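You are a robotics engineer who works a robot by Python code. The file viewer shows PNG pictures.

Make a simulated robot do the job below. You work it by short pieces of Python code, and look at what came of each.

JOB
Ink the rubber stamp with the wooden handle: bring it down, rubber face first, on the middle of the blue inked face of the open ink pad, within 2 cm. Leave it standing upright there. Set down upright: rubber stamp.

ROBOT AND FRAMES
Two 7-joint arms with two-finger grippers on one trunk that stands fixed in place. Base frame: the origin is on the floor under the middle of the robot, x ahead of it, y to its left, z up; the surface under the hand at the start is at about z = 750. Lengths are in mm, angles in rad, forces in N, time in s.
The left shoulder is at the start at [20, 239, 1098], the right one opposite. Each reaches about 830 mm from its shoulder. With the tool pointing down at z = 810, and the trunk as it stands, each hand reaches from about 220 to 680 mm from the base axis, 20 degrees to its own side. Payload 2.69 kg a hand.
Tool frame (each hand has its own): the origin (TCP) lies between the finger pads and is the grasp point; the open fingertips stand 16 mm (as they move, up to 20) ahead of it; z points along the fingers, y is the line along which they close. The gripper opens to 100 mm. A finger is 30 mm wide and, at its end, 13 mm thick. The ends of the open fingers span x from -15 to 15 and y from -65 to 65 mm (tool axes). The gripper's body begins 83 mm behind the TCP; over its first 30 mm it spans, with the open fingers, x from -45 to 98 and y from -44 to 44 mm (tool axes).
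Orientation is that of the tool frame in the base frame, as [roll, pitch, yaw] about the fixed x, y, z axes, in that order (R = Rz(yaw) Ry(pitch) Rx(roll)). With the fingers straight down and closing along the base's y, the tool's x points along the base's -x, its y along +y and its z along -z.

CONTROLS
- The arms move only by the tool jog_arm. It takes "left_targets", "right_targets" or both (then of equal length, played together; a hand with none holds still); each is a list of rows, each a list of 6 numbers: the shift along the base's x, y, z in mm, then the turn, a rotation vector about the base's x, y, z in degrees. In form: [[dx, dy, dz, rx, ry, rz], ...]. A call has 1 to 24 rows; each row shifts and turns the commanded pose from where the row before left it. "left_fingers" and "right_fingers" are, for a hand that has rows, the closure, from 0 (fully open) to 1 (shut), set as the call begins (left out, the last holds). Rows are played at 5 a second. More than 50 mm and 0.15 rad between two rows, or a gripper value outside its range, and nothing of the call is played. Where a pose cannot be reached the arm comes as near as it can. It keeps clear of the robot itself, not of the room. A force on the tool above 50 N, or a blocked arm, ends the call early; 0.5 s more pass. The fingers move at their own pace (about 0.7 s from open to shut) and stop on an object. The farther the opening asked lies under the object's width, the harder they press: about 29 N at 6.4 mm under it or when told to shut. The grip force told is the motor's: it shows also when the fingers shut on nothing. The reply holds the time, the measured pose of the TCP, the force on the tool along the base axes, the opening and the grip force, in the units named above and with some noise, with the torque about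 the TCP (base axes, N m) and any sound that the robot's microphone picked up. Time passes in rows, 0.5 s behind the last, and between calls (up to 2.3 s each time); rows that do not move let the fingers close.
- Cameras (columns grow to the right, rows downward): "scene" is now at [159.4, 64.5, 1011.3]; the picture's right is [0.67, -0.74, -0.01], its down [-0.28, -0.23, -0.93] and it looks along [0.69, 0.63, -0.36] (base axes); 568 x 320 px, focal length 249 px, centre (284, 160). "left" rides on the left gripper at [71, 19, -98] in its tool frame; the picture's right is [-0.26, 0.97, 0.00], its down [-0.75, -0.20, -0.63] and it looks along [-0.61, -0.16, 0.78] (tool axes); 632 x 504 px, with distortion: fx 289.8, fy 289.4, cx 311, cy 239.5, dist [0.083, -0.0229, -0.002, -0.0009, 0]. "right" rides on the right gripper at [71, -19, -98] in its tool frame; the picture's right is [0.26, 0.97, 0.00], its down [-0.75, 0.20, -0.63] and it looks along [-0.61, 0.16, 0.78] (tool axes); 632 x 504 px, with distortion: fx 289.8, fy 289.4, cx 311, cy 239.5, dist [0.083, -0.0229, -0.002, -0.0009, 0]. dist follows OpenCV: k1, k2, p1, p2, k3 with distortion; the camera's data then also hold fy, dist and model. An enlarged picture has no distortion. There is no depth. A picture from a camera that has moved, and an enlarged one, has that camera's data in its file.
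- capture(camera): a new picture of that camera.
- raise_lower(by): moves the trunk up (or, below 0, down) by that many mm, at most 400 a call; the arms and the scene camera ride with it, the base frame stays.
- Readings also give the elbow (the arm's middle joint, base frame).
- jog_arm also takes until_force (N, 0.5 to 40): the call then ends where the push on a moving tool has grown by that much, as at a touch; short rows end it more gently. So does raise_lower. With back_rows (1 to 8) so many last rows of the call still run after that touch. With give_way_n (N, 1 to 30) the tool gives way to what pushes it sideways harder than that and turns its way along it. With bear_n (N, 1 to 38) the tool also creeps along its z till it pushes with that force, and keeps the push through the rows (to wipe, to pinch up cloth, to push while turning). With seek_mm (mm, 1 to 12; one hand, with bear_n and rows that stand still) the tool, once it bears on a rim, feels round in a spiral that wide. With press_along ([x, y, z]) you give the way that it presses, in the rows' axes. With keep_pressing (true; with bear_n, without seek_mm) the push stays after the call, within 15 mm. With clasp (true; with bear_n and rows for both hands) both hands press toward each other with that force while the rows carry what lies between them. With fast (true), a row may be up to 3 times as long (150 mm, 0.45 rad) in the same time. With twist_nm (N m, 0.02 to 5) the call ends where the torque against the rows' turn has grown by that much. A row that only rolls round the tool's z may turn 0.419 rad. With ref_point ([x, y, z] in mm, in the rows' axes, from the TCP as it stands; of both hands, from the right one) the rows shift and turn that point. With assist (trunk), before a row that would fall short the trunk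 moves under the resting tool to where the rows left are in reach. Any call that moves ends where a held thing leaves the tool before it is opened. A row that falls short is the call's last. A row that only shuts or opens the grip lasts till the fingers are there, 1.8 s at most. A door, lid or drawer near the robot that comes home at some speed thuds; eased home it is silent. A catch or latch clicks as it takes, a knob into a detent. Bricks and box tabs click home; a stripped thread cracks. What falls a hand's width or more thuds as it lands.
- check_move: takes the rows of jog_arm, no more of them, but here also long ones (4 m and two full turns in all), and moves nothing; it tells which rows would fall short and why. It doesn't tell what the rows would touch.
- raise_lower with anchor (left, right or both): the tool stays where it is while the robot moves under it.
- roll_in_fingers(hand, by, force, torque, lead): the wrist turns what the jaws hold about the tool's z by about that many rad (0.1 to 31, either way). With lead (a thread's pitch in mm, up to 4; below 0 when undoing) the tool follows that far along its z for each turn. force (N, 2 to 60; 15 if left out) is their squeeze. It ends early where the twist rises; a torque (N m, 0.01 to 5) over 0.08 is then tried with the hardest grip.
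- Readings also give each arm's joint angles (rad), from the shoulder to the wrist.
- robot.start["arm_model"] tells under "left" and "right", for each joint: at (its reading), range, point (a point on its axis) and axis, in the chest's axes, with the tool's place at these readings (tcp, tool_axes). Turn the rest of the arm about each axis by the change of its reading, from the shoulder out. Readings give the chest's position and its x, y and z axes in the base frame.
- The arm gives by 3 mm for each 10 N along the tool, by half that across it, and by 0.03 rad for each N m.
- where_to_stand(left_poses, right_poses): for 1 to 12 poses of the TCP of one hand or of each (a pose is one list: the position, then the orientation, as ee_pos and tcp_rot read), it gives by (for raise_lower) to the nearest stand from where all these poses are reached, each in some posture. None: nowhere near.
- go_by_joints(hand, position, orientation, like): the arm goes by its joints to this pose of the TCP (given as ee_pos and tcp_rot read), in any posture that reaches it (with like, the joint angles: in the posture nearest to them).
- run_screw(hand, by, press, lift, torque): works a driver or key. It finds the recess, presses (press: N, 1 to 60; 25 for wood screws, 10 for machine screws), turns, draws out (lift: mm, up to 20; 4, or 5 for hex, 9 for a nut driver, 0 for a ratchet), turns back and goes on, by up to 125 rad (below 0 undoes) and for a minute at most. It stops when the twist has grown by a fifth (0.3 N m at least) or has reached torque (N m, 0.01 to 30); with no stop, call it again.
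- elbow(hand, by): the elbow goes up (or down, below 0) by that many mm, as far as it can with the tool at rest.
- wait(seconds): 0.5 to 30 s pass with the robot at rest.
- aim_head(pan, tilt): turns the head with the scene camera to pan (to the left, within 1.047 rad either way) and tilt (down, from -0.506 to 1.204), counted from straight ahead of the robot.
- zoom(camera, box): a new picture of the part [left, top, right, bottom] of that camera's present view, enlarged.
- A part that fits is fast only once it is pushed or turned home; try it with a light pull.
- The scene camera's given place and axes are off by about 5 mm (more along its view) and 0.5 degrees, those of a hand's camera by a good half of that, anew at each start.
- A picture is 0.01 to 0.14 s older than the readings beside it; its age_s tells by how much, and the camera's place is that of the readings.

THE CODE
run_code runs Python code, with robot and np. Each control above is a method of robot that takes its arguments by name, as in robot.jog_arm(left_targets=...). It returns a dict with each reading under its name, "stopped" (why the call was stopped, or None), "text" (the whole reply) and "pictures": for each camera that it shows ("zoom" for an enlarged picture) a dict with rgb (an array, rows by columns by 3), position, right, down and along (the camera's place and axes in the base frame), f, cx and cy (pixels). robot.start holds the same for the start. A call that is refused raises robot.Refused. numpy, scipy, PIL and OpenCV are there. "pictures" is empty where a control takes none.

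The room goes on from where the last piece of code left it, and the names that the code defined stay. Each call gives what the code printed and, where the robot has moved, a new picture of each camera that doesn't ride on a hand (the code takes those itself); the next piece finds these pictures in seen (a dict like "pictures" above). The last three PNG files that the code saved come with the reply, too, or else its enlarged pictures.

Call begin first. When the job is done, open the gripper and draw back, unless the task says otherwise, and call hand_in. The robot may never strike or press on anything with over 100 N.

Request:
begin()

```text
The code runs in /workdir/runs/start0.
t: 0.0
left_ee_pos: [368.0, 438.8, 958.5]
left_tcp_rot: [-3.139, -0.001, -3.141]
left_ft_force: [0.4, -0.2, 0.2]
left_torque: [-0.01, 0.0, -0.02]
left_finger_gap: 99.8
left_gripper_force: 0.0
left_joint angles: [2.78, 0.286, -0.464, 1.983, -0.103, -0.698, -0.456]
left_elbow: [154.0, 339.3, 1374.7]
right_ee_pos: [364.3, 28.3, 992.7]
right_tcp_rot: [-3.141, -0.002, -3.141]
right_ft_force: [0.7, -0.7, 0.0]
right_torque: [-0.02, -0.01, -0.01]
right_finger_gap: 99.9
right_gripper_force: 0.1
right_joint angles: [2.21, 0.131, 1.236, 1.794, 2.152, 1.248, -1.682]
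right_elbow: [284.1, -252.2, 1284.4]
trunk travel left (down, up): [-325.0, 365.0]
chest position: [20.0, 0.9, 1098.2]
chest axes: [[0.9999, -0.0005, -0.0172], [0.0005, 1.0, -0.0001], [0.0172, 0.0001, 0.9999]]
head pan, tilt: [0.733, 0.356]
at 0 s; pictures: scene
```

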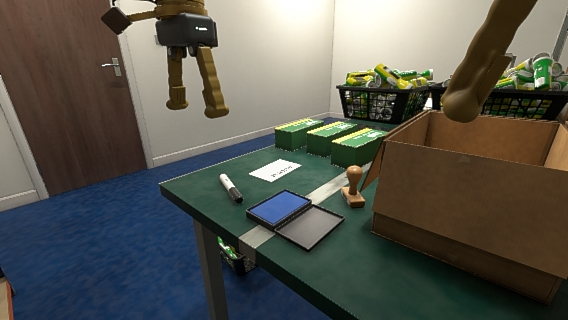

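```python
from PIL import Image
import cv2
def save(p,name):
    Image.fromarray(np.asarray(p['rgb']).astype(np.uint8)).save(name)
def cam(p):
    return {k:v for k,v in p.items() if k!='rgb'}
r=robot.zoom(camera='scene',box=[220,140,400,260]); z0=r['pictures']['zoom']; save(z0,'z0.png'); print(cam(z0))
L=robot.capture(camera='left')['pictures']['left']; save(L,'L.png'); print(cam(L))
R=robot.capture(camera='right')['pictures']['right']; save(R,'R.png'); print(cam(R))
print(robot.start.keys())
print(cam(robot.start['pictures']['scene']))
```

```text
{'position': array([ 159.4,   64.5, 1011.3]), 'right': array([ 0.6687, -0.7434, -0.0115]), 'down': array([-0.2755, -0.2334, -0.9326]), 'along': array([ 0.6906,  0.6268, -0.3608]), 'f': 663.3, 'cx': 214.7, 'cy': 53.3, 'age_s': 0.052}
{'position': array([ 297.5,  456.1, 1054.6]), 'right': array([ 0.2589,  0.9659, -0.0026]), 'down': array([ 0.7505, -0.1994,  0.6301]), 'along': array([ 0.6081, -0.1651, -0.7765]), 'f': 289.8, 'cx': 311.0, 'cy': 239.5, 'fy': 289.4, 'dist': array([ 0.083 , -0.0229, -0.002 , -0.0009,  0.    ]), 'model': 'radial', 'age_s': 0.048}
{'position': array([ 293.1,   11.4, 1091.4]), 'right': array([-0.2566,  0.9665, -0.0021]), 'down': array([0.7516, 0.2009, 0.6283]), 'along': array([ 0.6076,  0.1596, -0.778 ]), 'f': 289.8, 'cx': 311.0, 'cy': 239.5, 'fy': 289.4, 'dist': array([ 0.083 , -0.0229, -0.002 , -0.0009,  0.    ]), 'model': 'radial', 'age_s': 0.05}
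dict_keys(['stopped', 'text', 't', 'left_ee_pos', 'left_tcp_rot', 'left_ft_force', 'left_torque', 'left_finger_gap', 'left_gripper_force', 'left_joint angles', 'left_elbow', 'right_ee_pos', 'right_tcp_rot', 'right_ft_force', 'right_torque', 'right_finger_gap', 'right_gripper_force', 'right_joint angles', 'right_elbow', 'trunk travel left (down, up)', 'chest position', 'chest axes', 'head pan, tilt', 'pictures', 'arm_model'])
{'position': array([ 159.4,   64.5, 1011.3]), 'right': array([ 0.6687, -0.7434, -0.0115]), 'down': array([-0.2755, -0.2334, -0.9326]), 'along': array([ 0.6906,  0.6268, -0.3608]), 'f': 248.7, 'cx': 284.0, 'cy': 160.0, 'age_s': 0.052}
at 0 s; pictures: z0.png, L.png, R.png
```

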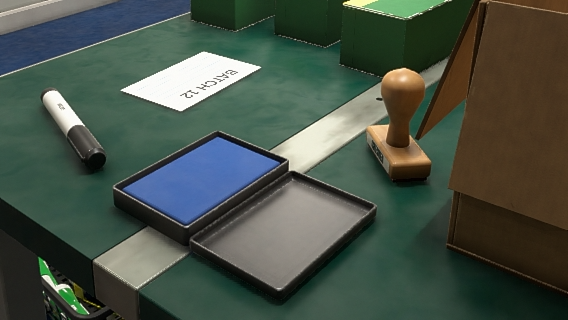

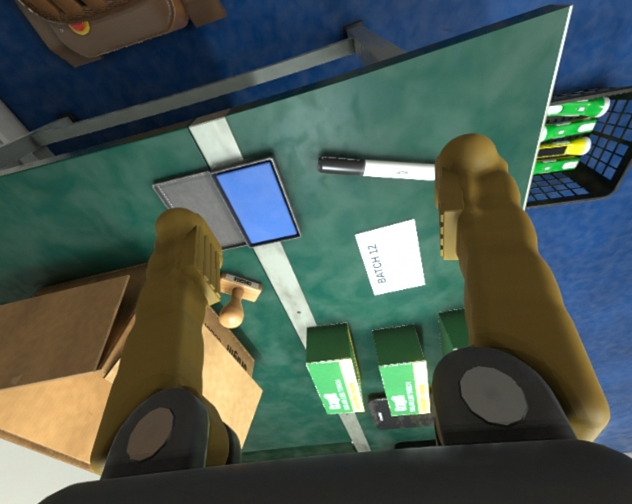

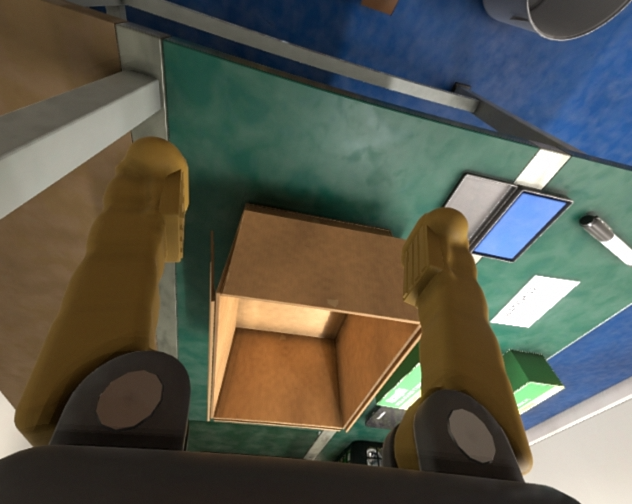

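```python
def ray(p,u,v):
    if 'dist' in p and p.get('dist') is not None:
        K=np.array([[p['f'],0,p['cx']],[0,p.get('fy',p['f']),p['cy']],[0,0,1.]])
        x,y=cv2.undistortPoints(np.array([[[u,v]]],float),K,np.array(p['dist'],float))[0,0]
    else:
        x=(u-p['cx'])/p['f']; y=(v-p['cy'])/p['f']
    d=np.array(p['along'])+x*np.array(p['right'])+y*np.array(p['down'])
    return np.array(p['position'],float), d/np.linalg.norm(d)
def atz(p,u,v,z):
    o,d=ray(p,u,v); return o+d*(z-o[2])/d[2]
def tri(*obs):
    A=np.zeros((3,3));b=np.zeros(3);rs=[]
    for p,u,v in obs:
        o,d=ray(p,u,v);M=np.eye(3)-np.outer(d,d);A+=M;b+=M@o;rs.append((o,M))
    X=np.linalg.solve(A,b)
    return X.round(1),[round(float(np.linalg.norm(M@(X-o))),1) for o,M in rs]
def proj(p,X):
    d=np.array(X,float)-np.array(p['position']);z=d@p['along'];x=d@p['right']/z;y=d@p['down']/z
    if p.get('dist') is not None:
        k1,k2,p1,p2,k3=p['dist'];r2=x*x+y*y;s=1+k1*r2+k2*r2*r2+k3*r2**3
        x,y=x*s+2*p1*x*y+p2*(r2+2*x*x), y*s+p1*(r2+2*y*y)+2*p2*x*y
    return np.array([p['cx']+p['f']*x,p['cy']+p.get('fy',p['f'])*y])
zl=robot.zoom(camera='left',box=[140,140,340,340])['pictures']['zoom']; save(zl,'zl.png'); print(cam(zl), zl['rgb'].shape)
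z1=robot.zoom(camera='scene',box=[310,120,440,230])['pictures']['zoom']; save(z1,'z1.png'); print(cam(z1), z1['rgb'].shape)
print('pad corners')
print(tri((z0,217,133),(L,299,236),(R,513,261)))
print(tri((z0,113,188),(L,273,158),(R,572,201)))
print('knob',tri((z0,403,90),(L,231,316)))
print('card',tri((z0,121,90),(L,415,220),(R,580,282)))
```

```text
{'position': array([ 297.5,  456.1, 1054.6]), 'right': array([ 0.2589,  0.9659, -0.0026]), 'down': array([ 0.7505, -0.1994,  0.6301]), 'along': array([ 0.6081, -0.1651, -0.7765]), 'f': 736.9, 'cx': 490.9, 'cy': 250.3, 'age_s': 0.048} (504, 632, 3)
{'position': array([ 159.4,   64.5, 1011.3]), 'right': array([ 0.6687, -0.7434, -0.0115]), 'down': array([-0.2755, -0.2334, -0.9326]), 'along': array([ 0.6906,  0.6268, -0.3608]), 'f': 723.6, 'cx': 19.3, 'cy': 116.4, 'age_s': 0.052} (320, 568, 3)
pad corners
(array([512.9, 381.9, 761.9]), [3.3, 3.5, 0.9])
(array([407.3, 384.3, 759.3]), [2.5, 3.4, 1.0])
knob (array([590.5, 263.8, 807.2]), [2.8, 2.8])
card (array([535.6, 527.8, 748.8]), [2.9, 3.7, 1.4])
at 0 s; pictures: zl.png, z1.png
```

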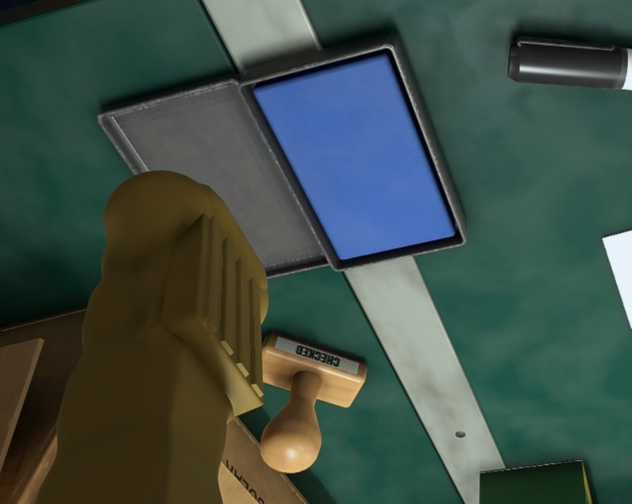

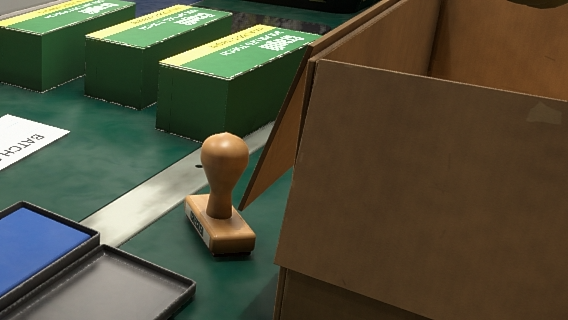

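```python
print('box top near-left',tri((z1,314,58),(R,421,322)))
print('box bottom near-left',atz(z1,276,318,749), atz(z0,447,246,749))
S=robot.start['pictures']['scene']
print('box top near right', atz(R,216,293,900), 'far left', atz(R,343,430,900),'far right',atz(R,209,420,900))
print('flap tip', tri((z1,241,210),(zl,225,420)))
def mv(hand,d,rot=(0,0,0),step=30,astep=6,**kw):
    d=np.array(d,float);rot=np.array(rot,float)
    n=int(max(1,np.ceil(np.linalg.norm(d)/step),np.ceil(np.linalg.norm(rot)/astep)))
    rows=[list(np.r_[d,rot]/n)]*n
    r=robot.jog_arm(**{hand+'_targets':rows},**kw)
    show(r,hand); return r
def show(r,hand='left'):
    print(r['stopped'],{k:r[k] for k in r if k.startswith(hand) and 'joint' not in k}, 'sound:',r.get('sound'))
r=mv('left',[100,-60,20])
print(r['text'])
L1=robot.capture(camera='left')['pictures']['left']; save(L1,'L1.png')
```

```text
box top near-left (array([514.7, 188.3, 906.7]), [0.2, 0.2])
box bottom near-left [516.7427778 189.643568  749.       ] [507.92394792 187.7116145  749.        ]
box top near right [532.52752335 -22.38484225 900.        ] far left [834.31901951 211.49196801 900.        ] far right [846.88472522 -11.65015696 900.        ]
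flap tip (array([567. , 234.4, 793.4]), [10.8, 10.8])
None {'left_ee_pos': [465.7, 378.9, 978.6], 'left_tcp_rot': [-3.139, -0.003, -3.141], 'left_ft_force': [-0.1, -0.3, 0.0], 'left_torque': [-0.01, 0.0, 0.0], 'left_finger_gap': 99.8, 'left_gripper_force': 0.1, 'left_elbow': [206.8, 302.7, 1351.3]} sound: None
t: 2.3
left_ee_pos: [465.7, 378.9, 978.6]
left_tcp_rot: [-3.139, -0.003, -3.141]
left_ft_force: [-0.1, -0.3, 0.0]
left_torque: [-0.01, 0.0, 0.0]
left_finger_gap: 99.8
left_gripper_force: 0.1
left_joint angles: [2.602, 0.176, -0.264, 1.684, -0.002, -0.878, -0.314]
left_elbow: [206.8, 302.7, 1351.3]
right_ee_pos: [364.1, 29.7, 992.5]
right_tcp_rot: [-3.141, -0.002, -3.141]
right_ft_force: [-0.2, -0.1, -0.5]
right_torque: [-0.01, 0.04, -0.01]
right_finger_gap: 99.9
right_gripper_force: 0.0
right_joint angles: [2.21, 0.131, 1.234, 1.796, 2.152, 1.246, -1.682]
right_elbow: [286.0, -254.6, 1284.3]
left joints allow a turn about the tool's z of: [3.316, -3.142]
trunk travel left (down, up): [-325.0, 365.0]
chest position: [19.9, 0.8, 1098.2]
chest axes: [[0.9998, -0.0004, -0.0174], [0.0004, 1.0, 0.0], [0.0174, 0.0, 0.9998]]
head pan, tilt: [0.733, 0.356]
at 2 s; pictures: scene, L1.png
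```

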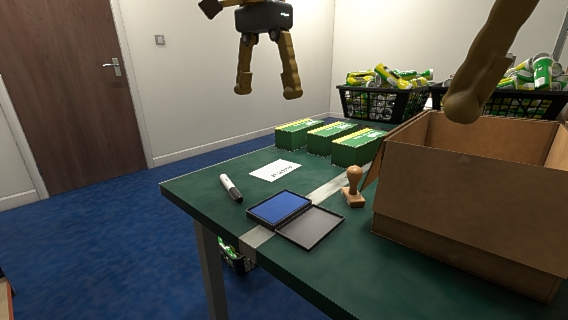

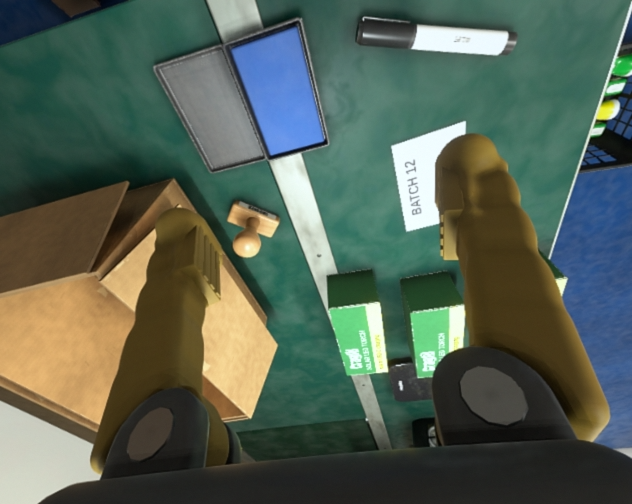

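```python
a1=robot.zoom(camera='left',box=[195,170,315,270])['pictures']['zoom']; save(a1,'a1.png')
p1=robot.zoom(camera='left',box=[140,5,350,180])['pictures']['zoom']; save(p1,'p1.png')
r=mv('left',[50,-80,0])
L2=robot.capture(camera='left')['pictures']['left']; save(L2,'L2.png')
```

```text
None {'left_ee_pos': [516.3, 299.7, 977.5], 'left_tcp_rot': [-3.14, -0.003, -3.141], 'left_ft_force': [-0.8, -0.5, -0.2], 'left_torque': [0.0, 0.01, -0.01], 'left_finger_gap': 99.8, 'left_gripper_force': 0.1, 'left_elbow': [235.5, 259.1, 1336.9]} sound: None
at 4 s; pictures: scene, a1.png, p1.png, L2.png
```

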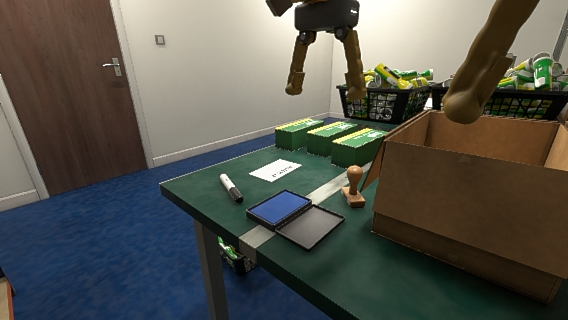

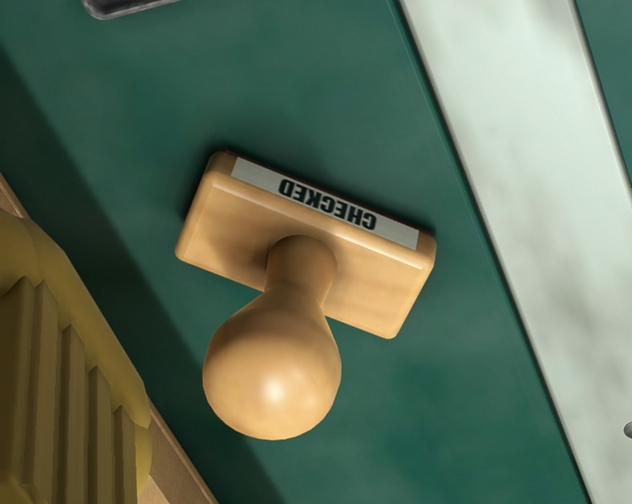

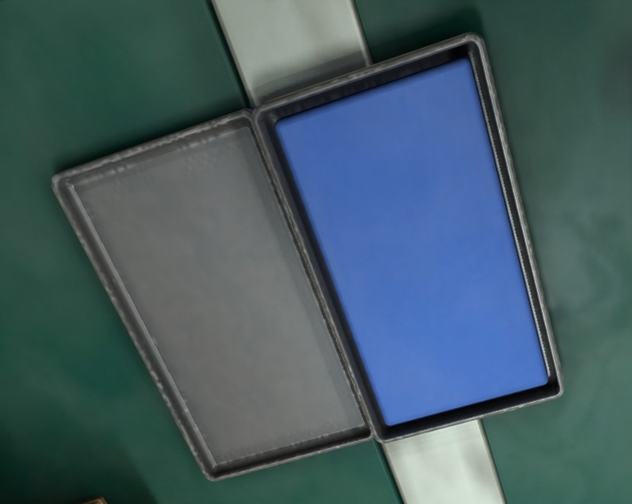

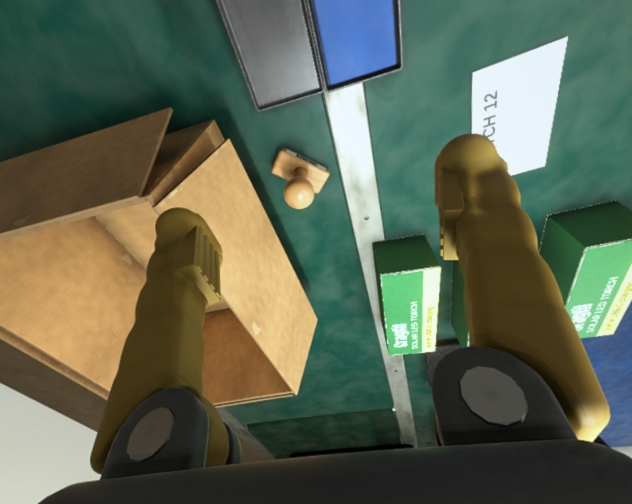

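```python
a2=robot.zoom(camera='left',box=[240,130,360,230])['pictures']['zoom']; save(a2,'a2.png')
print('knob',tri((zl,291,443),(a1,272,371),(L2,299,194)))
print('knob+scene',tri((zl,291,443),(a1,272,371),(L2,299,194),(z1,225,156)))
print('blue corners')
cs=[tri((zl,253,88),(p1,275,122),(z0,187,224)),tri((zl,387,51),(p1,470,57),(z0,122,189)),tri((zl,455,235),(p1,548,382),(z0,218,137)),tri((zl,341,260),(p1,389,427),(z0,281,163))]
for c in cs: print(c)
print(np.mean([c[0] for c in cs],0))
cs2=[tri((zl,253,88),(p1,275,122)),tri((zl,387,51),(p1,470,57)),tri((zl,455,235),(p1,548,382)),tri((zl,341,260),(p1,389,427))]
for c in cs2: print(c)
print(np.mean([c[0] for c in cs2],0))
print('flap near tip',tri((L2,229,139),(z1,241,210)))
print('flap far tip',tri((L2,317,320),(L1,277,345)))
print('flap far top',tri((L2,296,394),(L1,250,418)))
print('flap near top',tri((L2,155,207),(L1,101,280)))
print('green box', tri((L2,384,273),(L1,332,306)),tri((L2,440,266),(L1,379,301)))
print('card', tri((L2,568,37),(L1,465,122),(L,415,220)),tri((L2,472,72),(L1,391,146),(L,355,235)))
```

```text
knob (array([590.2, 263.5, 809.9]), [1.3, 1.2, 0.4])
knob+scene (array([591. , 263.2, 807.4]), [2.3, 1.2, 0.9, 3.1])
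blue corners
(array([411.5, 316.1, 758.6]), [2.1, 1.2, 2.5])
(array([411. , 378.6, 758.2]), [1.8, 1.4, 2.4])
(array([511.3, 378.5, 759. ]), [2.7, 1.2, 2.9])
(array([512.3, 316.6, 758.8]), [2.4, 1.1, 3.0])
[461.525 347.45  758.65 ]
(array([412. , 316.6, 762. ]), [1.0, 1.0])
(array([411.8, 378.2, 759.7]), [1.0, 1.0])
(array([509.9, 378.6, 764.4]), [1.2, 1.2])
(array([511.2, 317.4, 763.8]), [0.8, 0.8])
[461.225 347.7   762.475]
flap near tip (array([519.7, 218.1, 808.8]), [1.0, 1.0])
flap far tip (array([799.9, 229. , 813.9]), [0.9, 0.9])
flap far top (array([797.7, 202.3, 915.9]), [0.2, 0.2])
flap near top (array([520.9, 188.9, 911.3]), [0.1, 0.1])
green box (array([730.2, 336. , 809.8]), [0.7, 0.7]) (array([728.8, 402.5, 815.2]), [0.9, 0.9])
card (array([534.8, 524.6, 753.6]), [0.6, 1.5, 2.0]) (array([539.9, 448.6, 752.7]), [0.9, 1.1, 2.0])
at 4 s; pictures: a2.png
```

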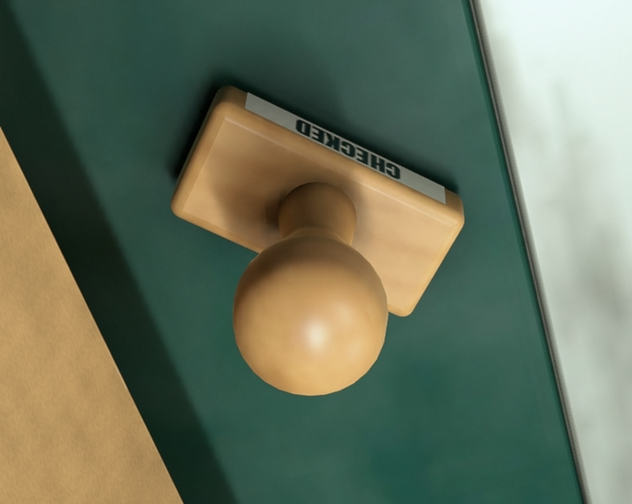

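```python
c=[tri((a1,175,255),(a2,171,211)),tri((a1,392,340),(a2,406,318)),tri((a1,233,156),(a2,247,92)),tri((a1,419,231),(a2,445,187)),tri((a1,231,177),(a2,245,109)),tri((a1,416,250),(a2,445,205))]
for x in c: print(x)
for i in (0,2,4):
    d=c[i+1][0]-c[i][0]; print(d, np.degrees(np.arctan2(d[1],d[0])))
print('knob',tri((a1,272,371),(a2,310,317),(zl,291,443)))
k=np.array([590,263.5,809])
print('dia',153/a2['f']*((k-a2['position'])@a2['along']), 138/a1['f']*((k-a1['position'])@a1['along']))
# side profile from scene
for (u,v) in [(225,133),(225,156),(220,200),(220,216),(212,254)]:
    o,d=ray(z1,u,v); t=((k[:2]-o[:2])@d[:2])/(d[:2]@d[:2]); print((u,v),(o+t*d).round(1))
print(robot.check_move(left_targets=[[0,30,0,0,0,-90],[74,-66,-70,0,0,0],[0,0,-100,0,0,0],[0,0,60,0,0,0],[-129,84,0,0,0,-55],[0,0,-50,0,0,0]])['text'])
```

```text
(array([580. , 231.2, 763.6]), [0.2, 0.2])
(array([620.4, 276.5, 764.5]), [0.2, 0.2])
(array([560. , 255.2, 756.8]), [0.6, 0.6])
(array([594.2, 292.5, 755.4]), [0.2, 0.2])
(array([561.4, 255.1, 763.9]), [0.1, 0.1])
(array([595.2, 292. , 762.4]), [0.2, 0.2])
[40.4 45.3  0.9] 48.27239188023314
[34.2 37.3 -1.4] 47.48259786261194
[33.8 36.9 -1.5] 47.51065374826577
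knob (array([589.4, 263.9, 810.6]), [1.0, 0.5, 1.4])
dia 31.394226472574974 32.63438120054571
(225, 133) [588.9 265.9 822. ]
(225, 156) [589.5 264.6 805. ]
(220, 200) [589.3 265.  771.1]
(220, 216) [589.8 264.  758.5]
(212, 254) [588.5 266.6 726.8]
every row is in reach
at 4 s; pictures: scene
```

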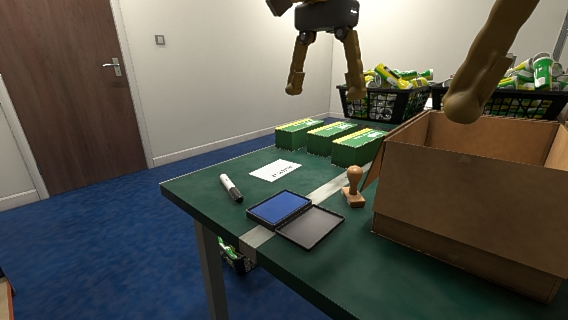

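```python
from scipy.spatial.transform import Rotation as Rot
def pose(r,hand='left'):
    return np.array(r[hand+'_ee_pos']), Rot.from_euler('xyz',r[hand+'_tcp_rot'])
r=mv('left',[30,0,0],[0,0,-90],left_fingers=0.35)
p,Rm=pose(r)
r=mv('left',[590-p[0],266-p[1],945-p[2]],step=15)
L3=robot.capture(camera='left')['pictures']['left']; save(L3,'L3.png'); print(proj(L3,k))
```

```text
None {'left_ee_pos': [543.6, 297.6, 977.8], 'left_tcp_rot': [-3.137, -0.005, 1.574], 'left_ft_force': [-0.4, -0.5, 0.3], 'left_torque': [0.0, 0.05, 0.0], 'left_finger_gap': 64.5, 'left_gripper_force': 0.1, 'left_elbow': [252.9, 324.7, 1307.5]} sound: None
None {'left_ee_pos': [591.6, 265.3, 945.2], 'left_tcp_rot': [-3.135, -0.004, 1.572], 'left_ft_force': [-0.4, -0.9, -1.1], 'left_torque': [0.04, 0.0, 0.01], 'left_finger_gap': 64.5, 'left_gripper_force': 0.1, 'left_elbow': [294.0, 296.9, 1262.1]} sound: None
[310.28121694 125.0980127 ]
at 9 s; pictures: scene, L3.png
```

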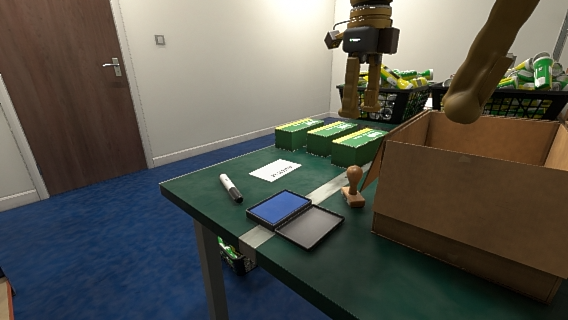

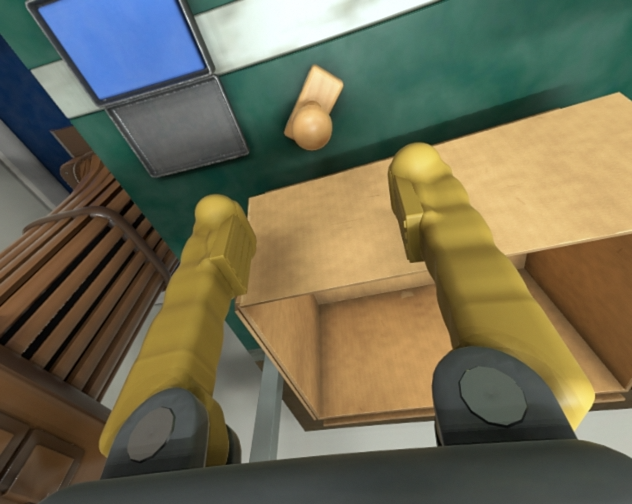

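```python
print('knob',tri((a1,272,371),(a2,310,317),(L3,311.5,129)))
print('flap',tri((L2,229,139),(L3,249,197)), tri((L2,155,207),(L3,238,307)))
p,Rm=pose(r)
r=mv('left',[590-p[0],264-p[1],860-p[2]],step=15,until_force=5)
L4=robot.capture(camera='left')['pictures']['left']; save(L4,'L4.png'); print(proj(L4,k))
zz=robot.zoom(camera='scene',box=[280,60,460,230])['pictures']['zoom']; save(zz,'zz.png')
```

```text
knob (array([590.2, 262. , 808.8]), [0.6, 1.0, 1.6])
flap (array([519.7, 217.8, 811.7]), [0.6, 0.6]) (array([519.7, 190.7, 914.9]), [0.8, 0.8])
None {'left_ee_pos': [589.4, 263.9, 859.3], 'left_tcp_rot': [-3.133, -0.004, 1.572], 'left_ft_force': [1.0, 0.5, -0.5], 'left_torque': [0.01, 0.0, 0.02], 'left_finger_gap': 64.5, 'left_gripper_force': 0.0, 'left_elbow': [314.7, 292.9, 1221.6]} sound: None
[312.02888871 170.94557546]
at 13 s; pictures: scene, L4.png, zz.png
```

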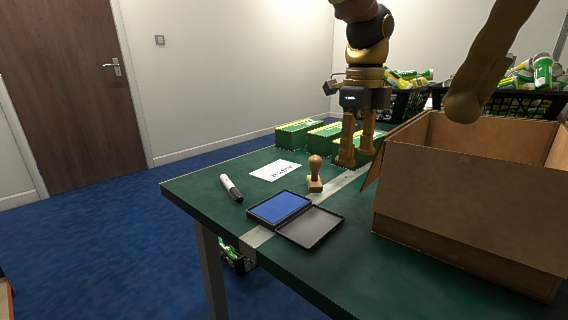

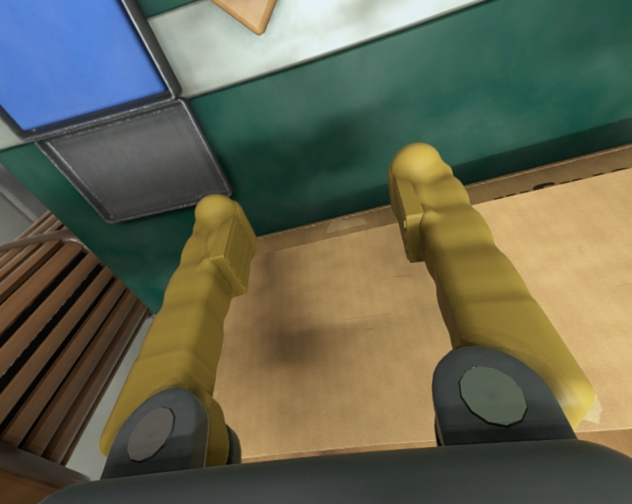

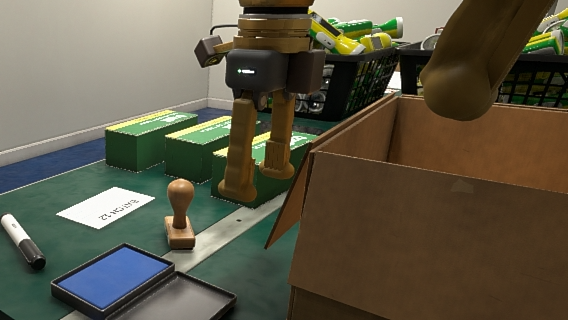

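```python
print(r['text'])
print('est',atz(zz,181,193,806))
r=mv('left',[0,0,85],step=20)
r=mv('left',[-20,60,0],step=20)
L5=robot.capture(camera='left')['pictures']['left']; save(L5,'L5.png')
z2=robot.zoom(camera='scene',box=[250,130,380,230])['pictures']['zoom']; save(z2,'z2.png')
```

```text
t: 12.8
left_ee_pos: [589.4, 263.9, 859.3]
left_tcp_rot: [-3.133, -0.004, 1.572]
left_ft_force: [1.0, 0.5, -0.5]
left_torque: [0.01, 0.0, 0.02]
left_finger_gap: 64.5
left_gripper_force: 0.0
left_joint angles: [2.059, 0.195, 0.236, 1.143, -0.372, -0.953, -1.41]
left_elbow: [314.7, 292.9, 1221.6]
right_ee_pos: [364.0, 29.7, 992.6]
right_tcp_rot: [-3.141, -0.002, -3.141]
right_ft_force: [0.0, -0.3, 0.3]
right_torque: [0.01, -0.01, -0.02]
right_finger_gap: 99.9
right_gripper_force: 0.1
right_joint angles: [2.21, 0.133, 1.234, 1.798, 2.152, 1.246, -1.681]
right_elbow: [285.0, -254.5, 1281.5]
left joints allow a turn about the tool's z of: [1.745, -4.887]
trunk travel left (down, up): [-325.0, 365.0]
chest position: [19.9, 0.8, 1098.2]
chest axes: [[0.9998, 0.0, -0.0174], [0.0, 1.0, 0.0], [0.0174, 0.0, 0.9998]]
head pan, tilt: [0.733, 0.356]
est [585.09615845 357.83613117 806.        ]
None {'left_ee_pos': [590.0, 263.7, 944.2], 'left_tcp_rot': [-3.135, -0.002, 1.572], 'left_ft_force': [0.0, 0.8, 0.2], 'left_torque': [0.0, -0.01, 0.02], 'left_finger_gap': 64.5, 'left_gripper_force': 0.1, 'left_elbow': [294.5, 296.4, 1264.9]} sound: None
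None {'left_ee_pos': [569.3, 325.3, 944.3], 'left_tcp_rot': [-3.135, -0.002, 1.572], 'left_ft_force': [-0.1, 0.3, -0.1], 'left_torque': [0.01, 0.04, -0.01], 'left_finger_gap': 64.5, 'left_gripper_force': 0.0, 'left_elbow': [274.9, 331.8, 1275.9]} sound: None
at 16 s; pictures: scene, L5.png, z2.png
```

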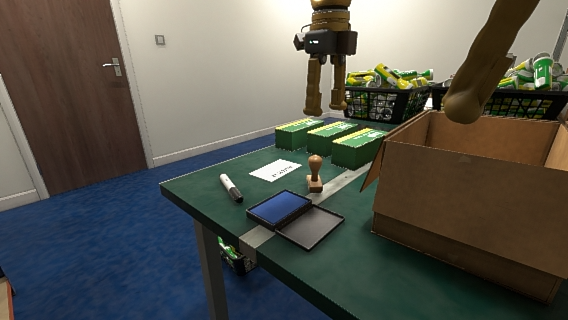

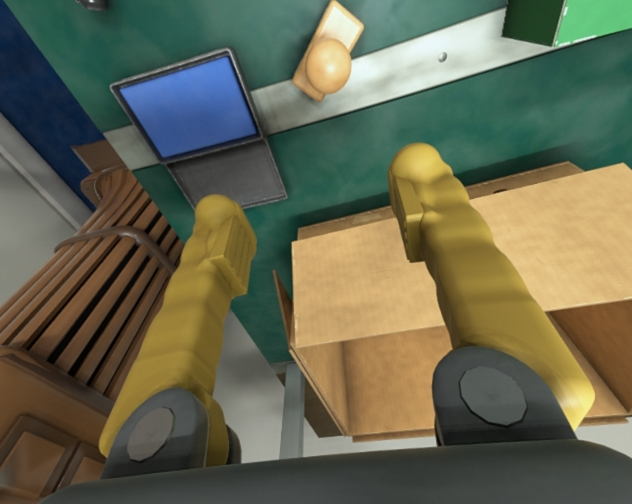

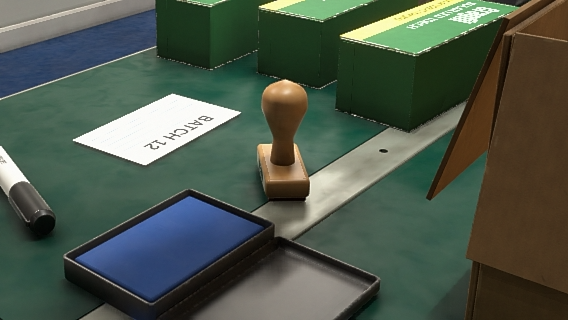

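```python
b1=robot.zoom(camera='left',box=[265,0,400,108])['pictures']['zoom']; save(b1,'b1.png')
k2,e=tri((L5,328.5,65),(z2,284,103)); print(k2,e, atz(L5,328.5,65,809))
for X in cs2: print(proj(L5,X[0]).round())
r=mv('left',[-10,75,0],step=20)
L6=robot.capture(camera='left')['pictures']['left']; save(L6,'L6.png')
u,v=proj(L6,atz(L5,328.5,65,809)); print(u,v)
b2=robot.zoom(camera='left',box=[int(u-67),int(v-64),int(u+68),int(v+44)])['pictures']['zoom']; save(b2,'b2.png')
```

```text
[588.  357.8 806.3] [2.4, 2.4] [589.43427216 356.2392401  809.        ]
[160. 153.]
[116.  83.]
[222.  51.]
[254. 129.]
None {'left_ee_pos': [558.7, 400.5, 944.4], 'left_tcp_rot': [-3.133, -0.002, 1.572], 'left_ft_force': [0.3, 0.4, 0.6], 'left_torque': [0.0, -0.02, 0.01], 'left_finger_gap': 64.5, 'left_gripper_force': 0.1, 'left_elbow': [262.8, 375.5, 1269.0]} sound: None
358.53865888632197 165.05676242473822
at 17 s; pictures: scene, b1.png, L6.png, b2.png
```

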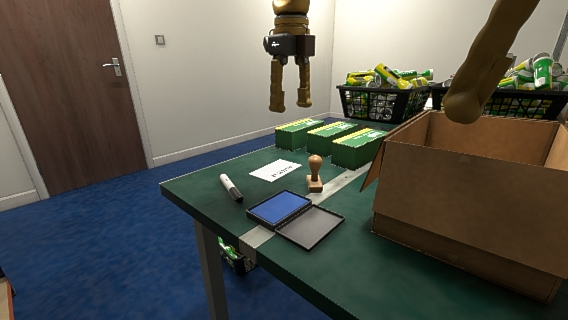

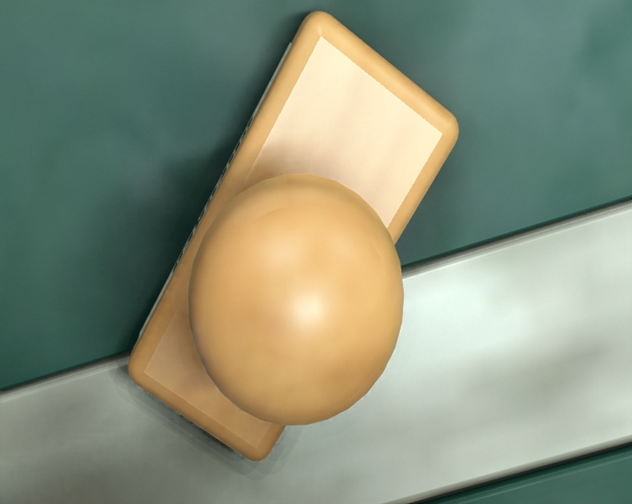

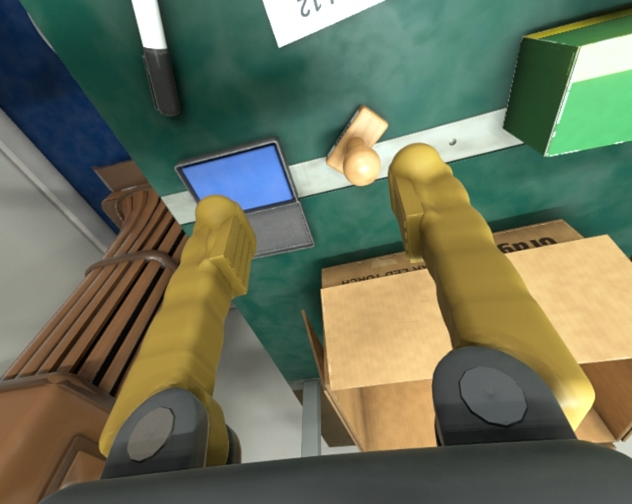

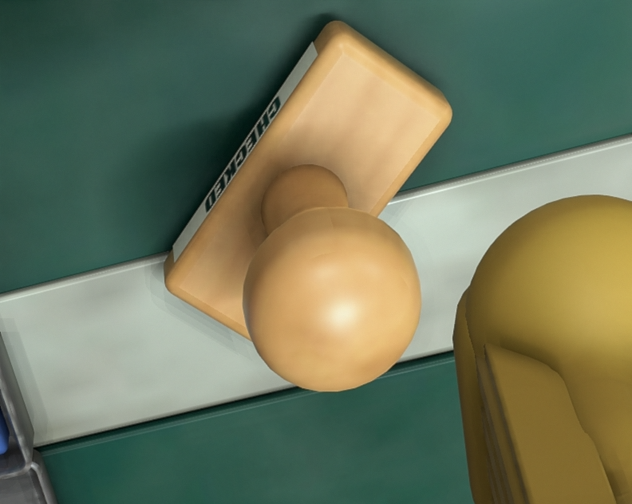

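```python
k2,e=tri((b1,296,298),(b2,332,299)); print(k2,e)
A=tri((b1,321,37),(b2,338,47)); B=tri((b1,442,134),(b2,437,122)); C=tri((b1,144,372),(b2,181,287))
print(A,B,C)
d=A[0]-C[0]; print(np.degrees(np.arctan2(d[1],d[0])), (B[0]+C[0])/2)
p,Rm=pose(r)
r=mv('left',[k2[0]-p[0],k2[1]-p[1],-30],step=15)
p,Rm=pose(r)
r=mv('left',[k2[0]-p[0],k2[1]-p[1],860-p[2]],step=15,until_force=5)
L7=robot.capture(camera='left')['pictures']['left']; save(L7,'L7.png'); print(proj(L7,k2))
```

```text
[590.4 356.8 813.5] [1.2, 1.2]
(array([602.4, 382.9, 760.3]), [1.1, 1.1]) (array([618.6, 365.9, 766.9]), [1.2, 1.2]) (array([561.9, 345.1, 768.2]), [1.3, 1.3])
43.02506598911799 [590.25 355.5  767.55]
None {'left_ee_pos': [589.1, 357.0, 914.1], 'left_tcp_rot': [-3.132, -0.001, 1.574], 'left_ft_force': [0.5, -0.3, 0.6], 'left_torque': [0.0, 0.01, 0.0], 'left_finger_gap': 64.5, 'left_gripper_force': 0.1, 'left_elbow': [293.4, 342.7, 1234.5]} sound: None
None {'left_ee_pos': [592.3, 355.6, 861.8], 'left_tcp_rot': [-3.134, -0.001, 1.574], 'left_ft_force': [1.1, -0.5, 0.5], 'left_torque': [0.01, -0.01, 0.01], 'left_finger_gap': 64.5, 'left_gripper_force': 0.0, 'left_elbow': [303.0, 345.4, 1205.9]} sound: None
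[306.0193426  173.83476609]
at 21 s; pictures: scene, L7.png
```

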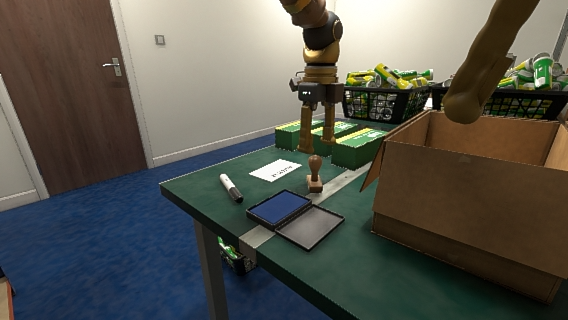

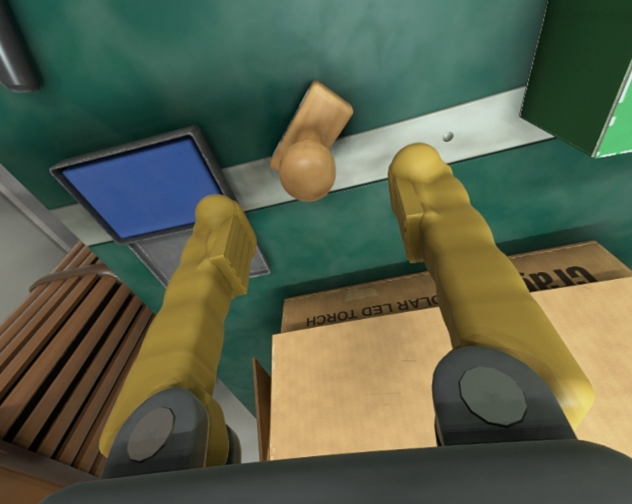

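```python
k3,e=tri((b1,296,298),(b2,332,299),(L7,307.5,171)); print(k3,e, atz(L7,307.5,171,809))
p,Rm=pose(r)
r=mv('left',[590.5-p[0],356.5-p[1],807-p[2]],step=10,until_force=4)
L8=robot.capture(camera='left')['pictures']['left']; save(L8,'L8.png'); print(proj(L8,k3))
z3=robot.zoom(camera='scene',box=[250,120,380,220])['pictures']['zoom']; save(z3,'z3.png')
```

```text
[590.7 356.2 810.5] [1.5, 1.2, 0.7] [590.94793568 356.11712148 809.        ]
None {'left_ee_pos': [591.6, 355.9, 806.4], 'left_tcp_rot': [-3.134, -0.001, 1.574], 'left_ft_force': [0.6, 0.8, -0.8], 'left_torque': [0.03, -0.01, 0.02], 'left_finger_gap': 64.5, 'left_gripper_force': 0.0, 'left_elbow': [317.6, 340.6, 1174.4]} sound: None
[312.03704968 234.51220812]
at 24 s; pictures: scene, L8.png, z3.png
```

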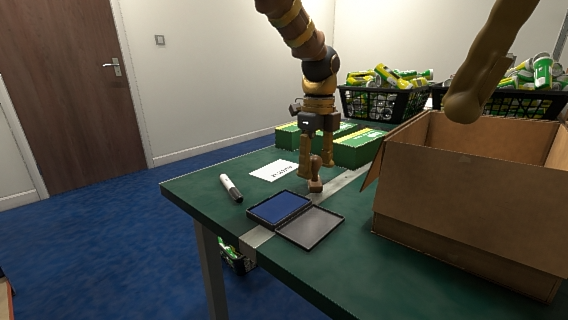

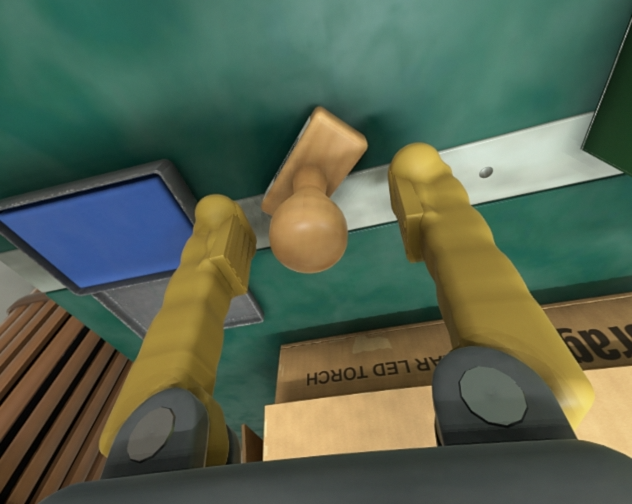

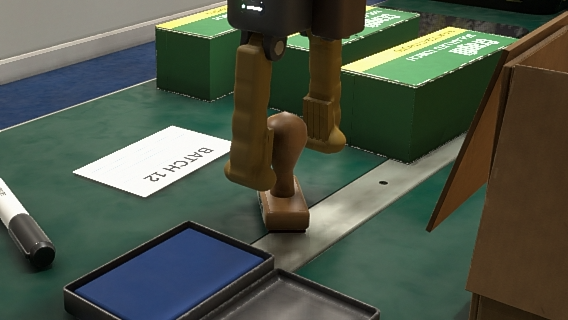

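```python
print(atz(L8,308.3,232.5,809.5))
r=mv('left',[-2,0.5,0])
r=robot.jog_arm(left_targets=[[0]*6]*3,left_fingers=0.62); show(r)
r=robot.jog_arm(left_targets=[[0]*6]*4,left_fingers=0.78); show(r)
pg,Rg=pose(r)
L9=robot.capture(camera='left')['pictures']['left']; save(L9,'L9.png')
r=mv('left',[0,0,50],step=10)
L10=robot.capture(camera='left')['pictures']['left']; save(L10,'L10.png')
z4=robot.zoom(camera='scene',box=[250,110,380,220])['pictures']['zoom']; save(z4,'z4.png')
```

```text
[589.30212832 356.82678853 809.5       ]
None {'left_ee_pos': [588.0, 355.8, 806.5], 'left_tcp_rot': [-3.134, -0.001, 1.574], 'left_ft_force': [-0.3, 0.5, -0.2], 'left_torque': [-0.02, 0.03, -0.02], 'left_finger_gap': 64.5, 'left_gripper_force': 0.1, 'left_elbow': [315.8, 342.4, 1176.9]} sound: None
None {'left_ee_pos': [588.7, 357.2, 806.2], 'left_tcp_rot': [-3.13, 0.003, 1.574], 'left_ft_force': [-0.5, 0.3, 0.0], 'left_mean force': [-0.28, 0.06, 0.36], 'left_torque': [0.01, 0.0, -0.03], 'left_finger_gap': 38.0, 'left_gripper_force': 0.1, 'left_elbow': [318.8, 341.7, 1178.5]} sound: None
None {'left_ee_pos': [589.0, 356.8, 805.8], 'left_tcp_rot': [-3.136, 0.002, 1.572], 'left_ft_force': [0.5, -0.1, -0.1], 'left_mean force': [-0.24, -0.05, 0.03], 'left_torque': [-0.01, -0.01, -0.01], 'left_finger_gap': 23.2, 'left_gripper_force': 3.1, 'left_elbow': [318.8, 341.7, 1178.5]} sound: None
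None {'left_ee_pos': [587.5, 357.6, 856.8], 'left_tcp_rot': [-3.136, 0.002, 1.572], 'left_ft_force': [-0.2, -0.4, -0.9], 'left_torque': [0.0, 0.01, 0.01], 'left_finger_gap': 23.2, 'left_gripper_force': 3.0, 'left_elbow': [304.5, 346.9, 1209.0]} sound: None
at 28 s; pictures: scene, L9.png, L10.png, z4.png
```

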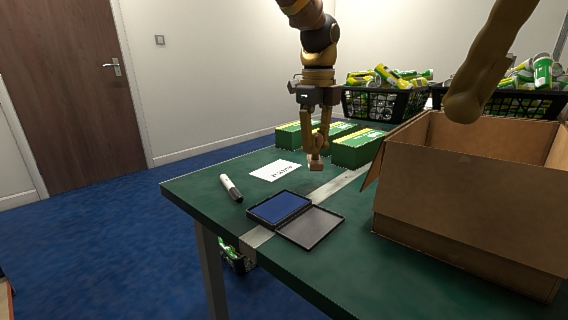

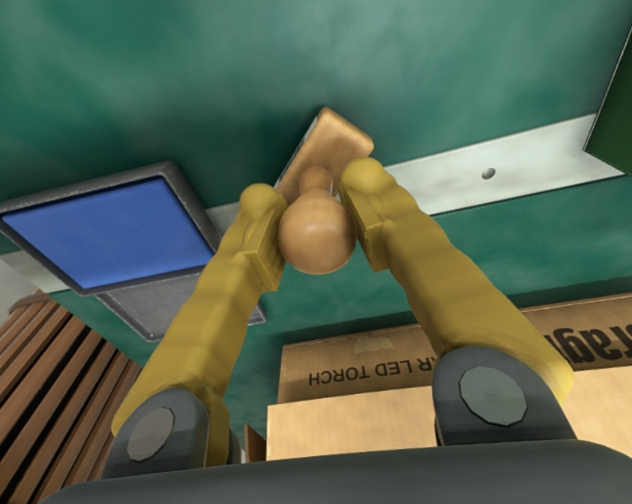

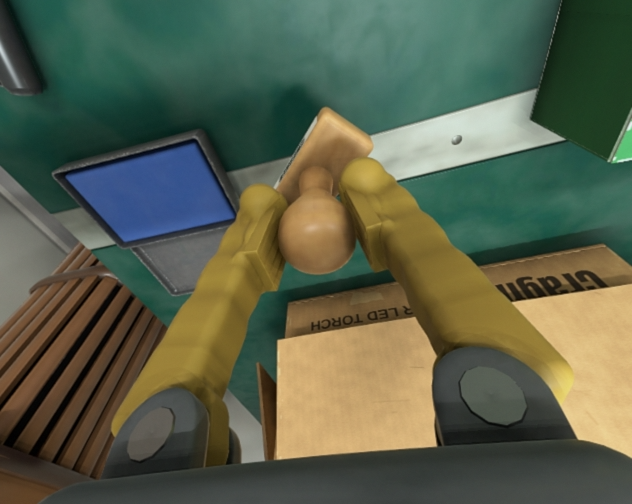

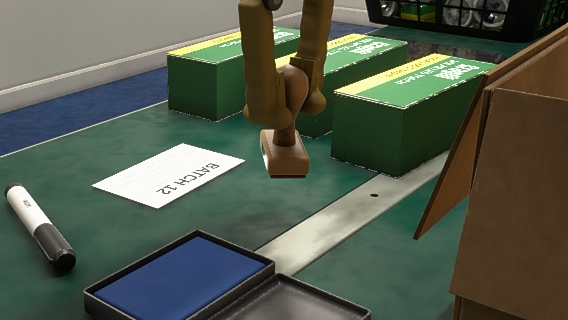

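```python
h1=robot.zoom(camera='left',box=[230,95,410,290])['pictures']['zoom']; save(h1,'h1.png')
for uv in [(65,172),(192,138),(234,219),(124,244)]:
    print(atz(L10,*uv,761).round(1))
print('base',atz(L10,318,115,816),atz(L10,275,189,816),atz(L10,329,108,816),atz(L10,373,141,816))
```

```text
[414.7 376.8 761. ]
[511.7 378.1 761. ]
[510.5 311.3 761. ]
[410.1 310.  761. ]
base [599.00939993 387.42045632 816.        ] [567.56751093 356.92259447 816.        ] [604.4313404  388.97858377 816.        ] [621.53208669 369.28964378 816.        ]
at 28 s; pictures: h1.png
```

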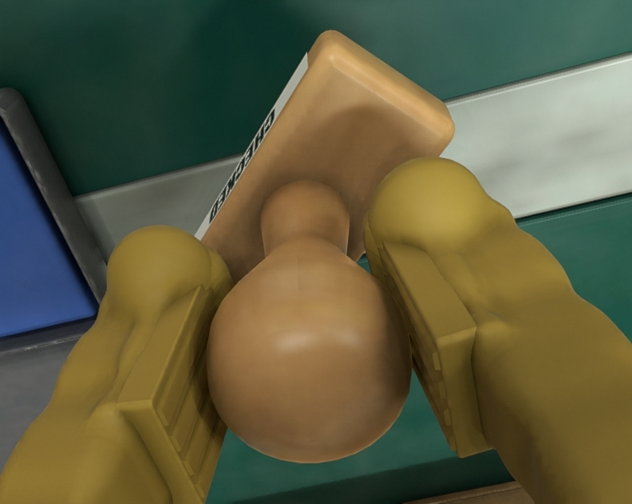

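```python
p,Rm=pose(r)
r=mv('left',[461.5-p[0],346.5-p[1],-10],[0,0,-44],step=10,astep=3)
L11=robot.capture(camera='left')['pictures']['left']; save(L11,'L11.png')
z5=robot.zoom(camera='scene',box=[215,130,365,260])['pictures']['zoom']; save(z5,'z5.png')
```

```text
None {'left_ee_pos': [461.5, 346.2, 846.0], 'left_tcp_rot': [-3.14, 0.001, 0.804], 'left_ft_force': [0.0, 0.1, -0.7], 'left_torque': [0.0, -0.02, 0.03], 'left_finger_gap': 23.2, 'left_gripper_force': 3.4, 'left_elbow': [243.1, 393.5, 1275.0]} sound: None
at 32 s; pictures: scene, L11.png, z5.png
```

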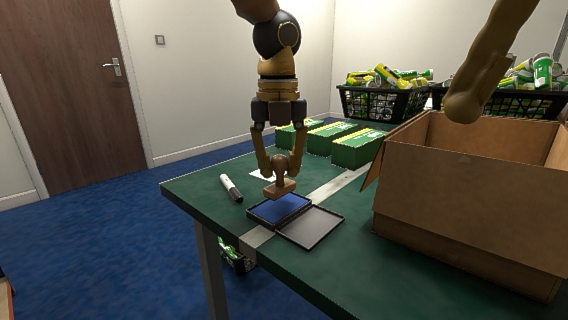

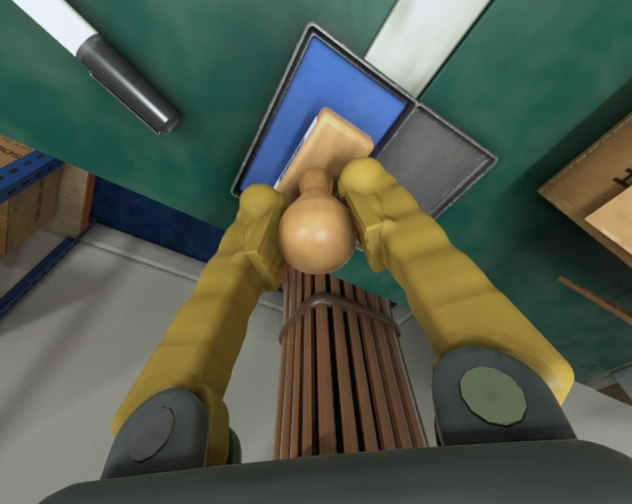

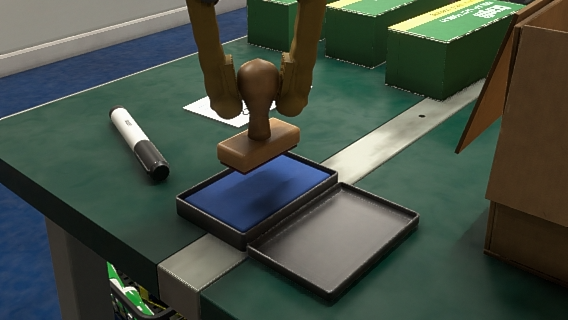

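```python
for uv in [(313,36),(406,104),(240,192)]:
    print(atz(L11,*uv,761).round(1))
print(tri((L11,313,36),(L10,192,138),(p1,548,382)),tri((L11,406,104),(L10,234,219),(p1,389,427)),tri((L11,240,192),(L10,65,172),(p1,470,57)))
r=mv('left',[0,0,-16],step=8,until_force=3)
r=robot.jog_arm(left_targets=[[0,0,-1.5,0,0,0]]*16,until_force=2); show(r); print(r['text'])
L12=robot.capture(camera='left')['pictures']['left']; save(L12,'L12.png')
z6=robot.zoom(camera='scene',box=[225,150,345,250])['pictures']['zoom']; save(z6,'z6.png')
```

```text
[512.1 374.7 761. ]
[512.9 312.3 761. ]
[409.3 372.8 761. ]
(array([511.3, 376.5, 759. ]), [2.0, 1.3, 0.8]) (array([512.2, 314.5, 763.9]), [1.4, 1.3, 2.5]) (array([410.6, 375.4, 759.1]), [3.4, 1.7, 2.1])
None {'left_ee_pos': [462.0, 346.1, 830.7], 'left_tcp_rot': [-3.14, 0.001, 0.804], 'left_ft_force': [0.0, -0.1, 0.1], 'left_torque': [-0.03, -0.03, 0.02], 'left_finger_gap': 23.2, 'left_gripper_force': 3.1, 'left_elbow': [251.4, 391.4, 1267.0]} sound: None
stopped in row 9 (left hand): the force on the tool changed by as much as was asked; the commanded pose now lies on the row's line, as far along as the tool got {'left_ee_pos': [462.1, 347.0, 820.0], 'left_tcp_rot': [-3.14, 0.001, 0.806], 'left_ft_force': [0.1, -0.1, 0.4], 'left_torque': [-0.02, -0.04, 0.02], 'left_finger_gap': 23.2, 'left_gripper_force': 2.9, 'left_elbow': [256.4, 391.1, 1259.9]} sound: None
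t: 35.0
left_ee_pos: [462.1, 347.0, 820.0]
left_tcp_rot: [-3.14, 0.001, 0.806]
left_ft_force: [0.1, -0.1, 0.4]
left_torque: [-0.02, -0.04, 0.02]
left_finger_gap: 23.2
left_gripper_force: 2.9
left_joint angles: [2.276, 0.494, 0.119, 1.751, -0.747, -0.613, -2.004]
left_elbow: [256.4, 391.1, 1259.9]
right_ee_pos: [363.3, 28.4, 993.5]
right_tcp_rot: [-3.141, -0.002, -3.141]
right_ft_force: [-0.2, -0.9, -0.1]
right_torque: [-0.03, -0.02, 0.01]
right_finger_gap: 99.9
right_gripper_force: 0.0
right_joint angles: [2.21, 0.134, 1.234, 1.801, 2.15, 1.244, -1.681]
right_elbow: [285.0, -254.5, 1281.5]
left joints allow a turn about the tool's z of: [1.222, -5.76]
trunk travel left (down, up): [-325.0, 365.0]
chest position: [19.8, 0.9, 1098.2]
chest axes: [[0.9999, 0.0, -0.0173], [0.0, 1.0, -0.0001], [0.0173, 0.0001, 0.9999]]
head pan, tilt: [0.733, 0.356]
stopped in row 9 (left hand): the force on the tool changed by as much as was asked; the commanded pose now lies on the row's line, as far along as the tool got
at 35 s; pictures: scene, L12.png, z6.png
```

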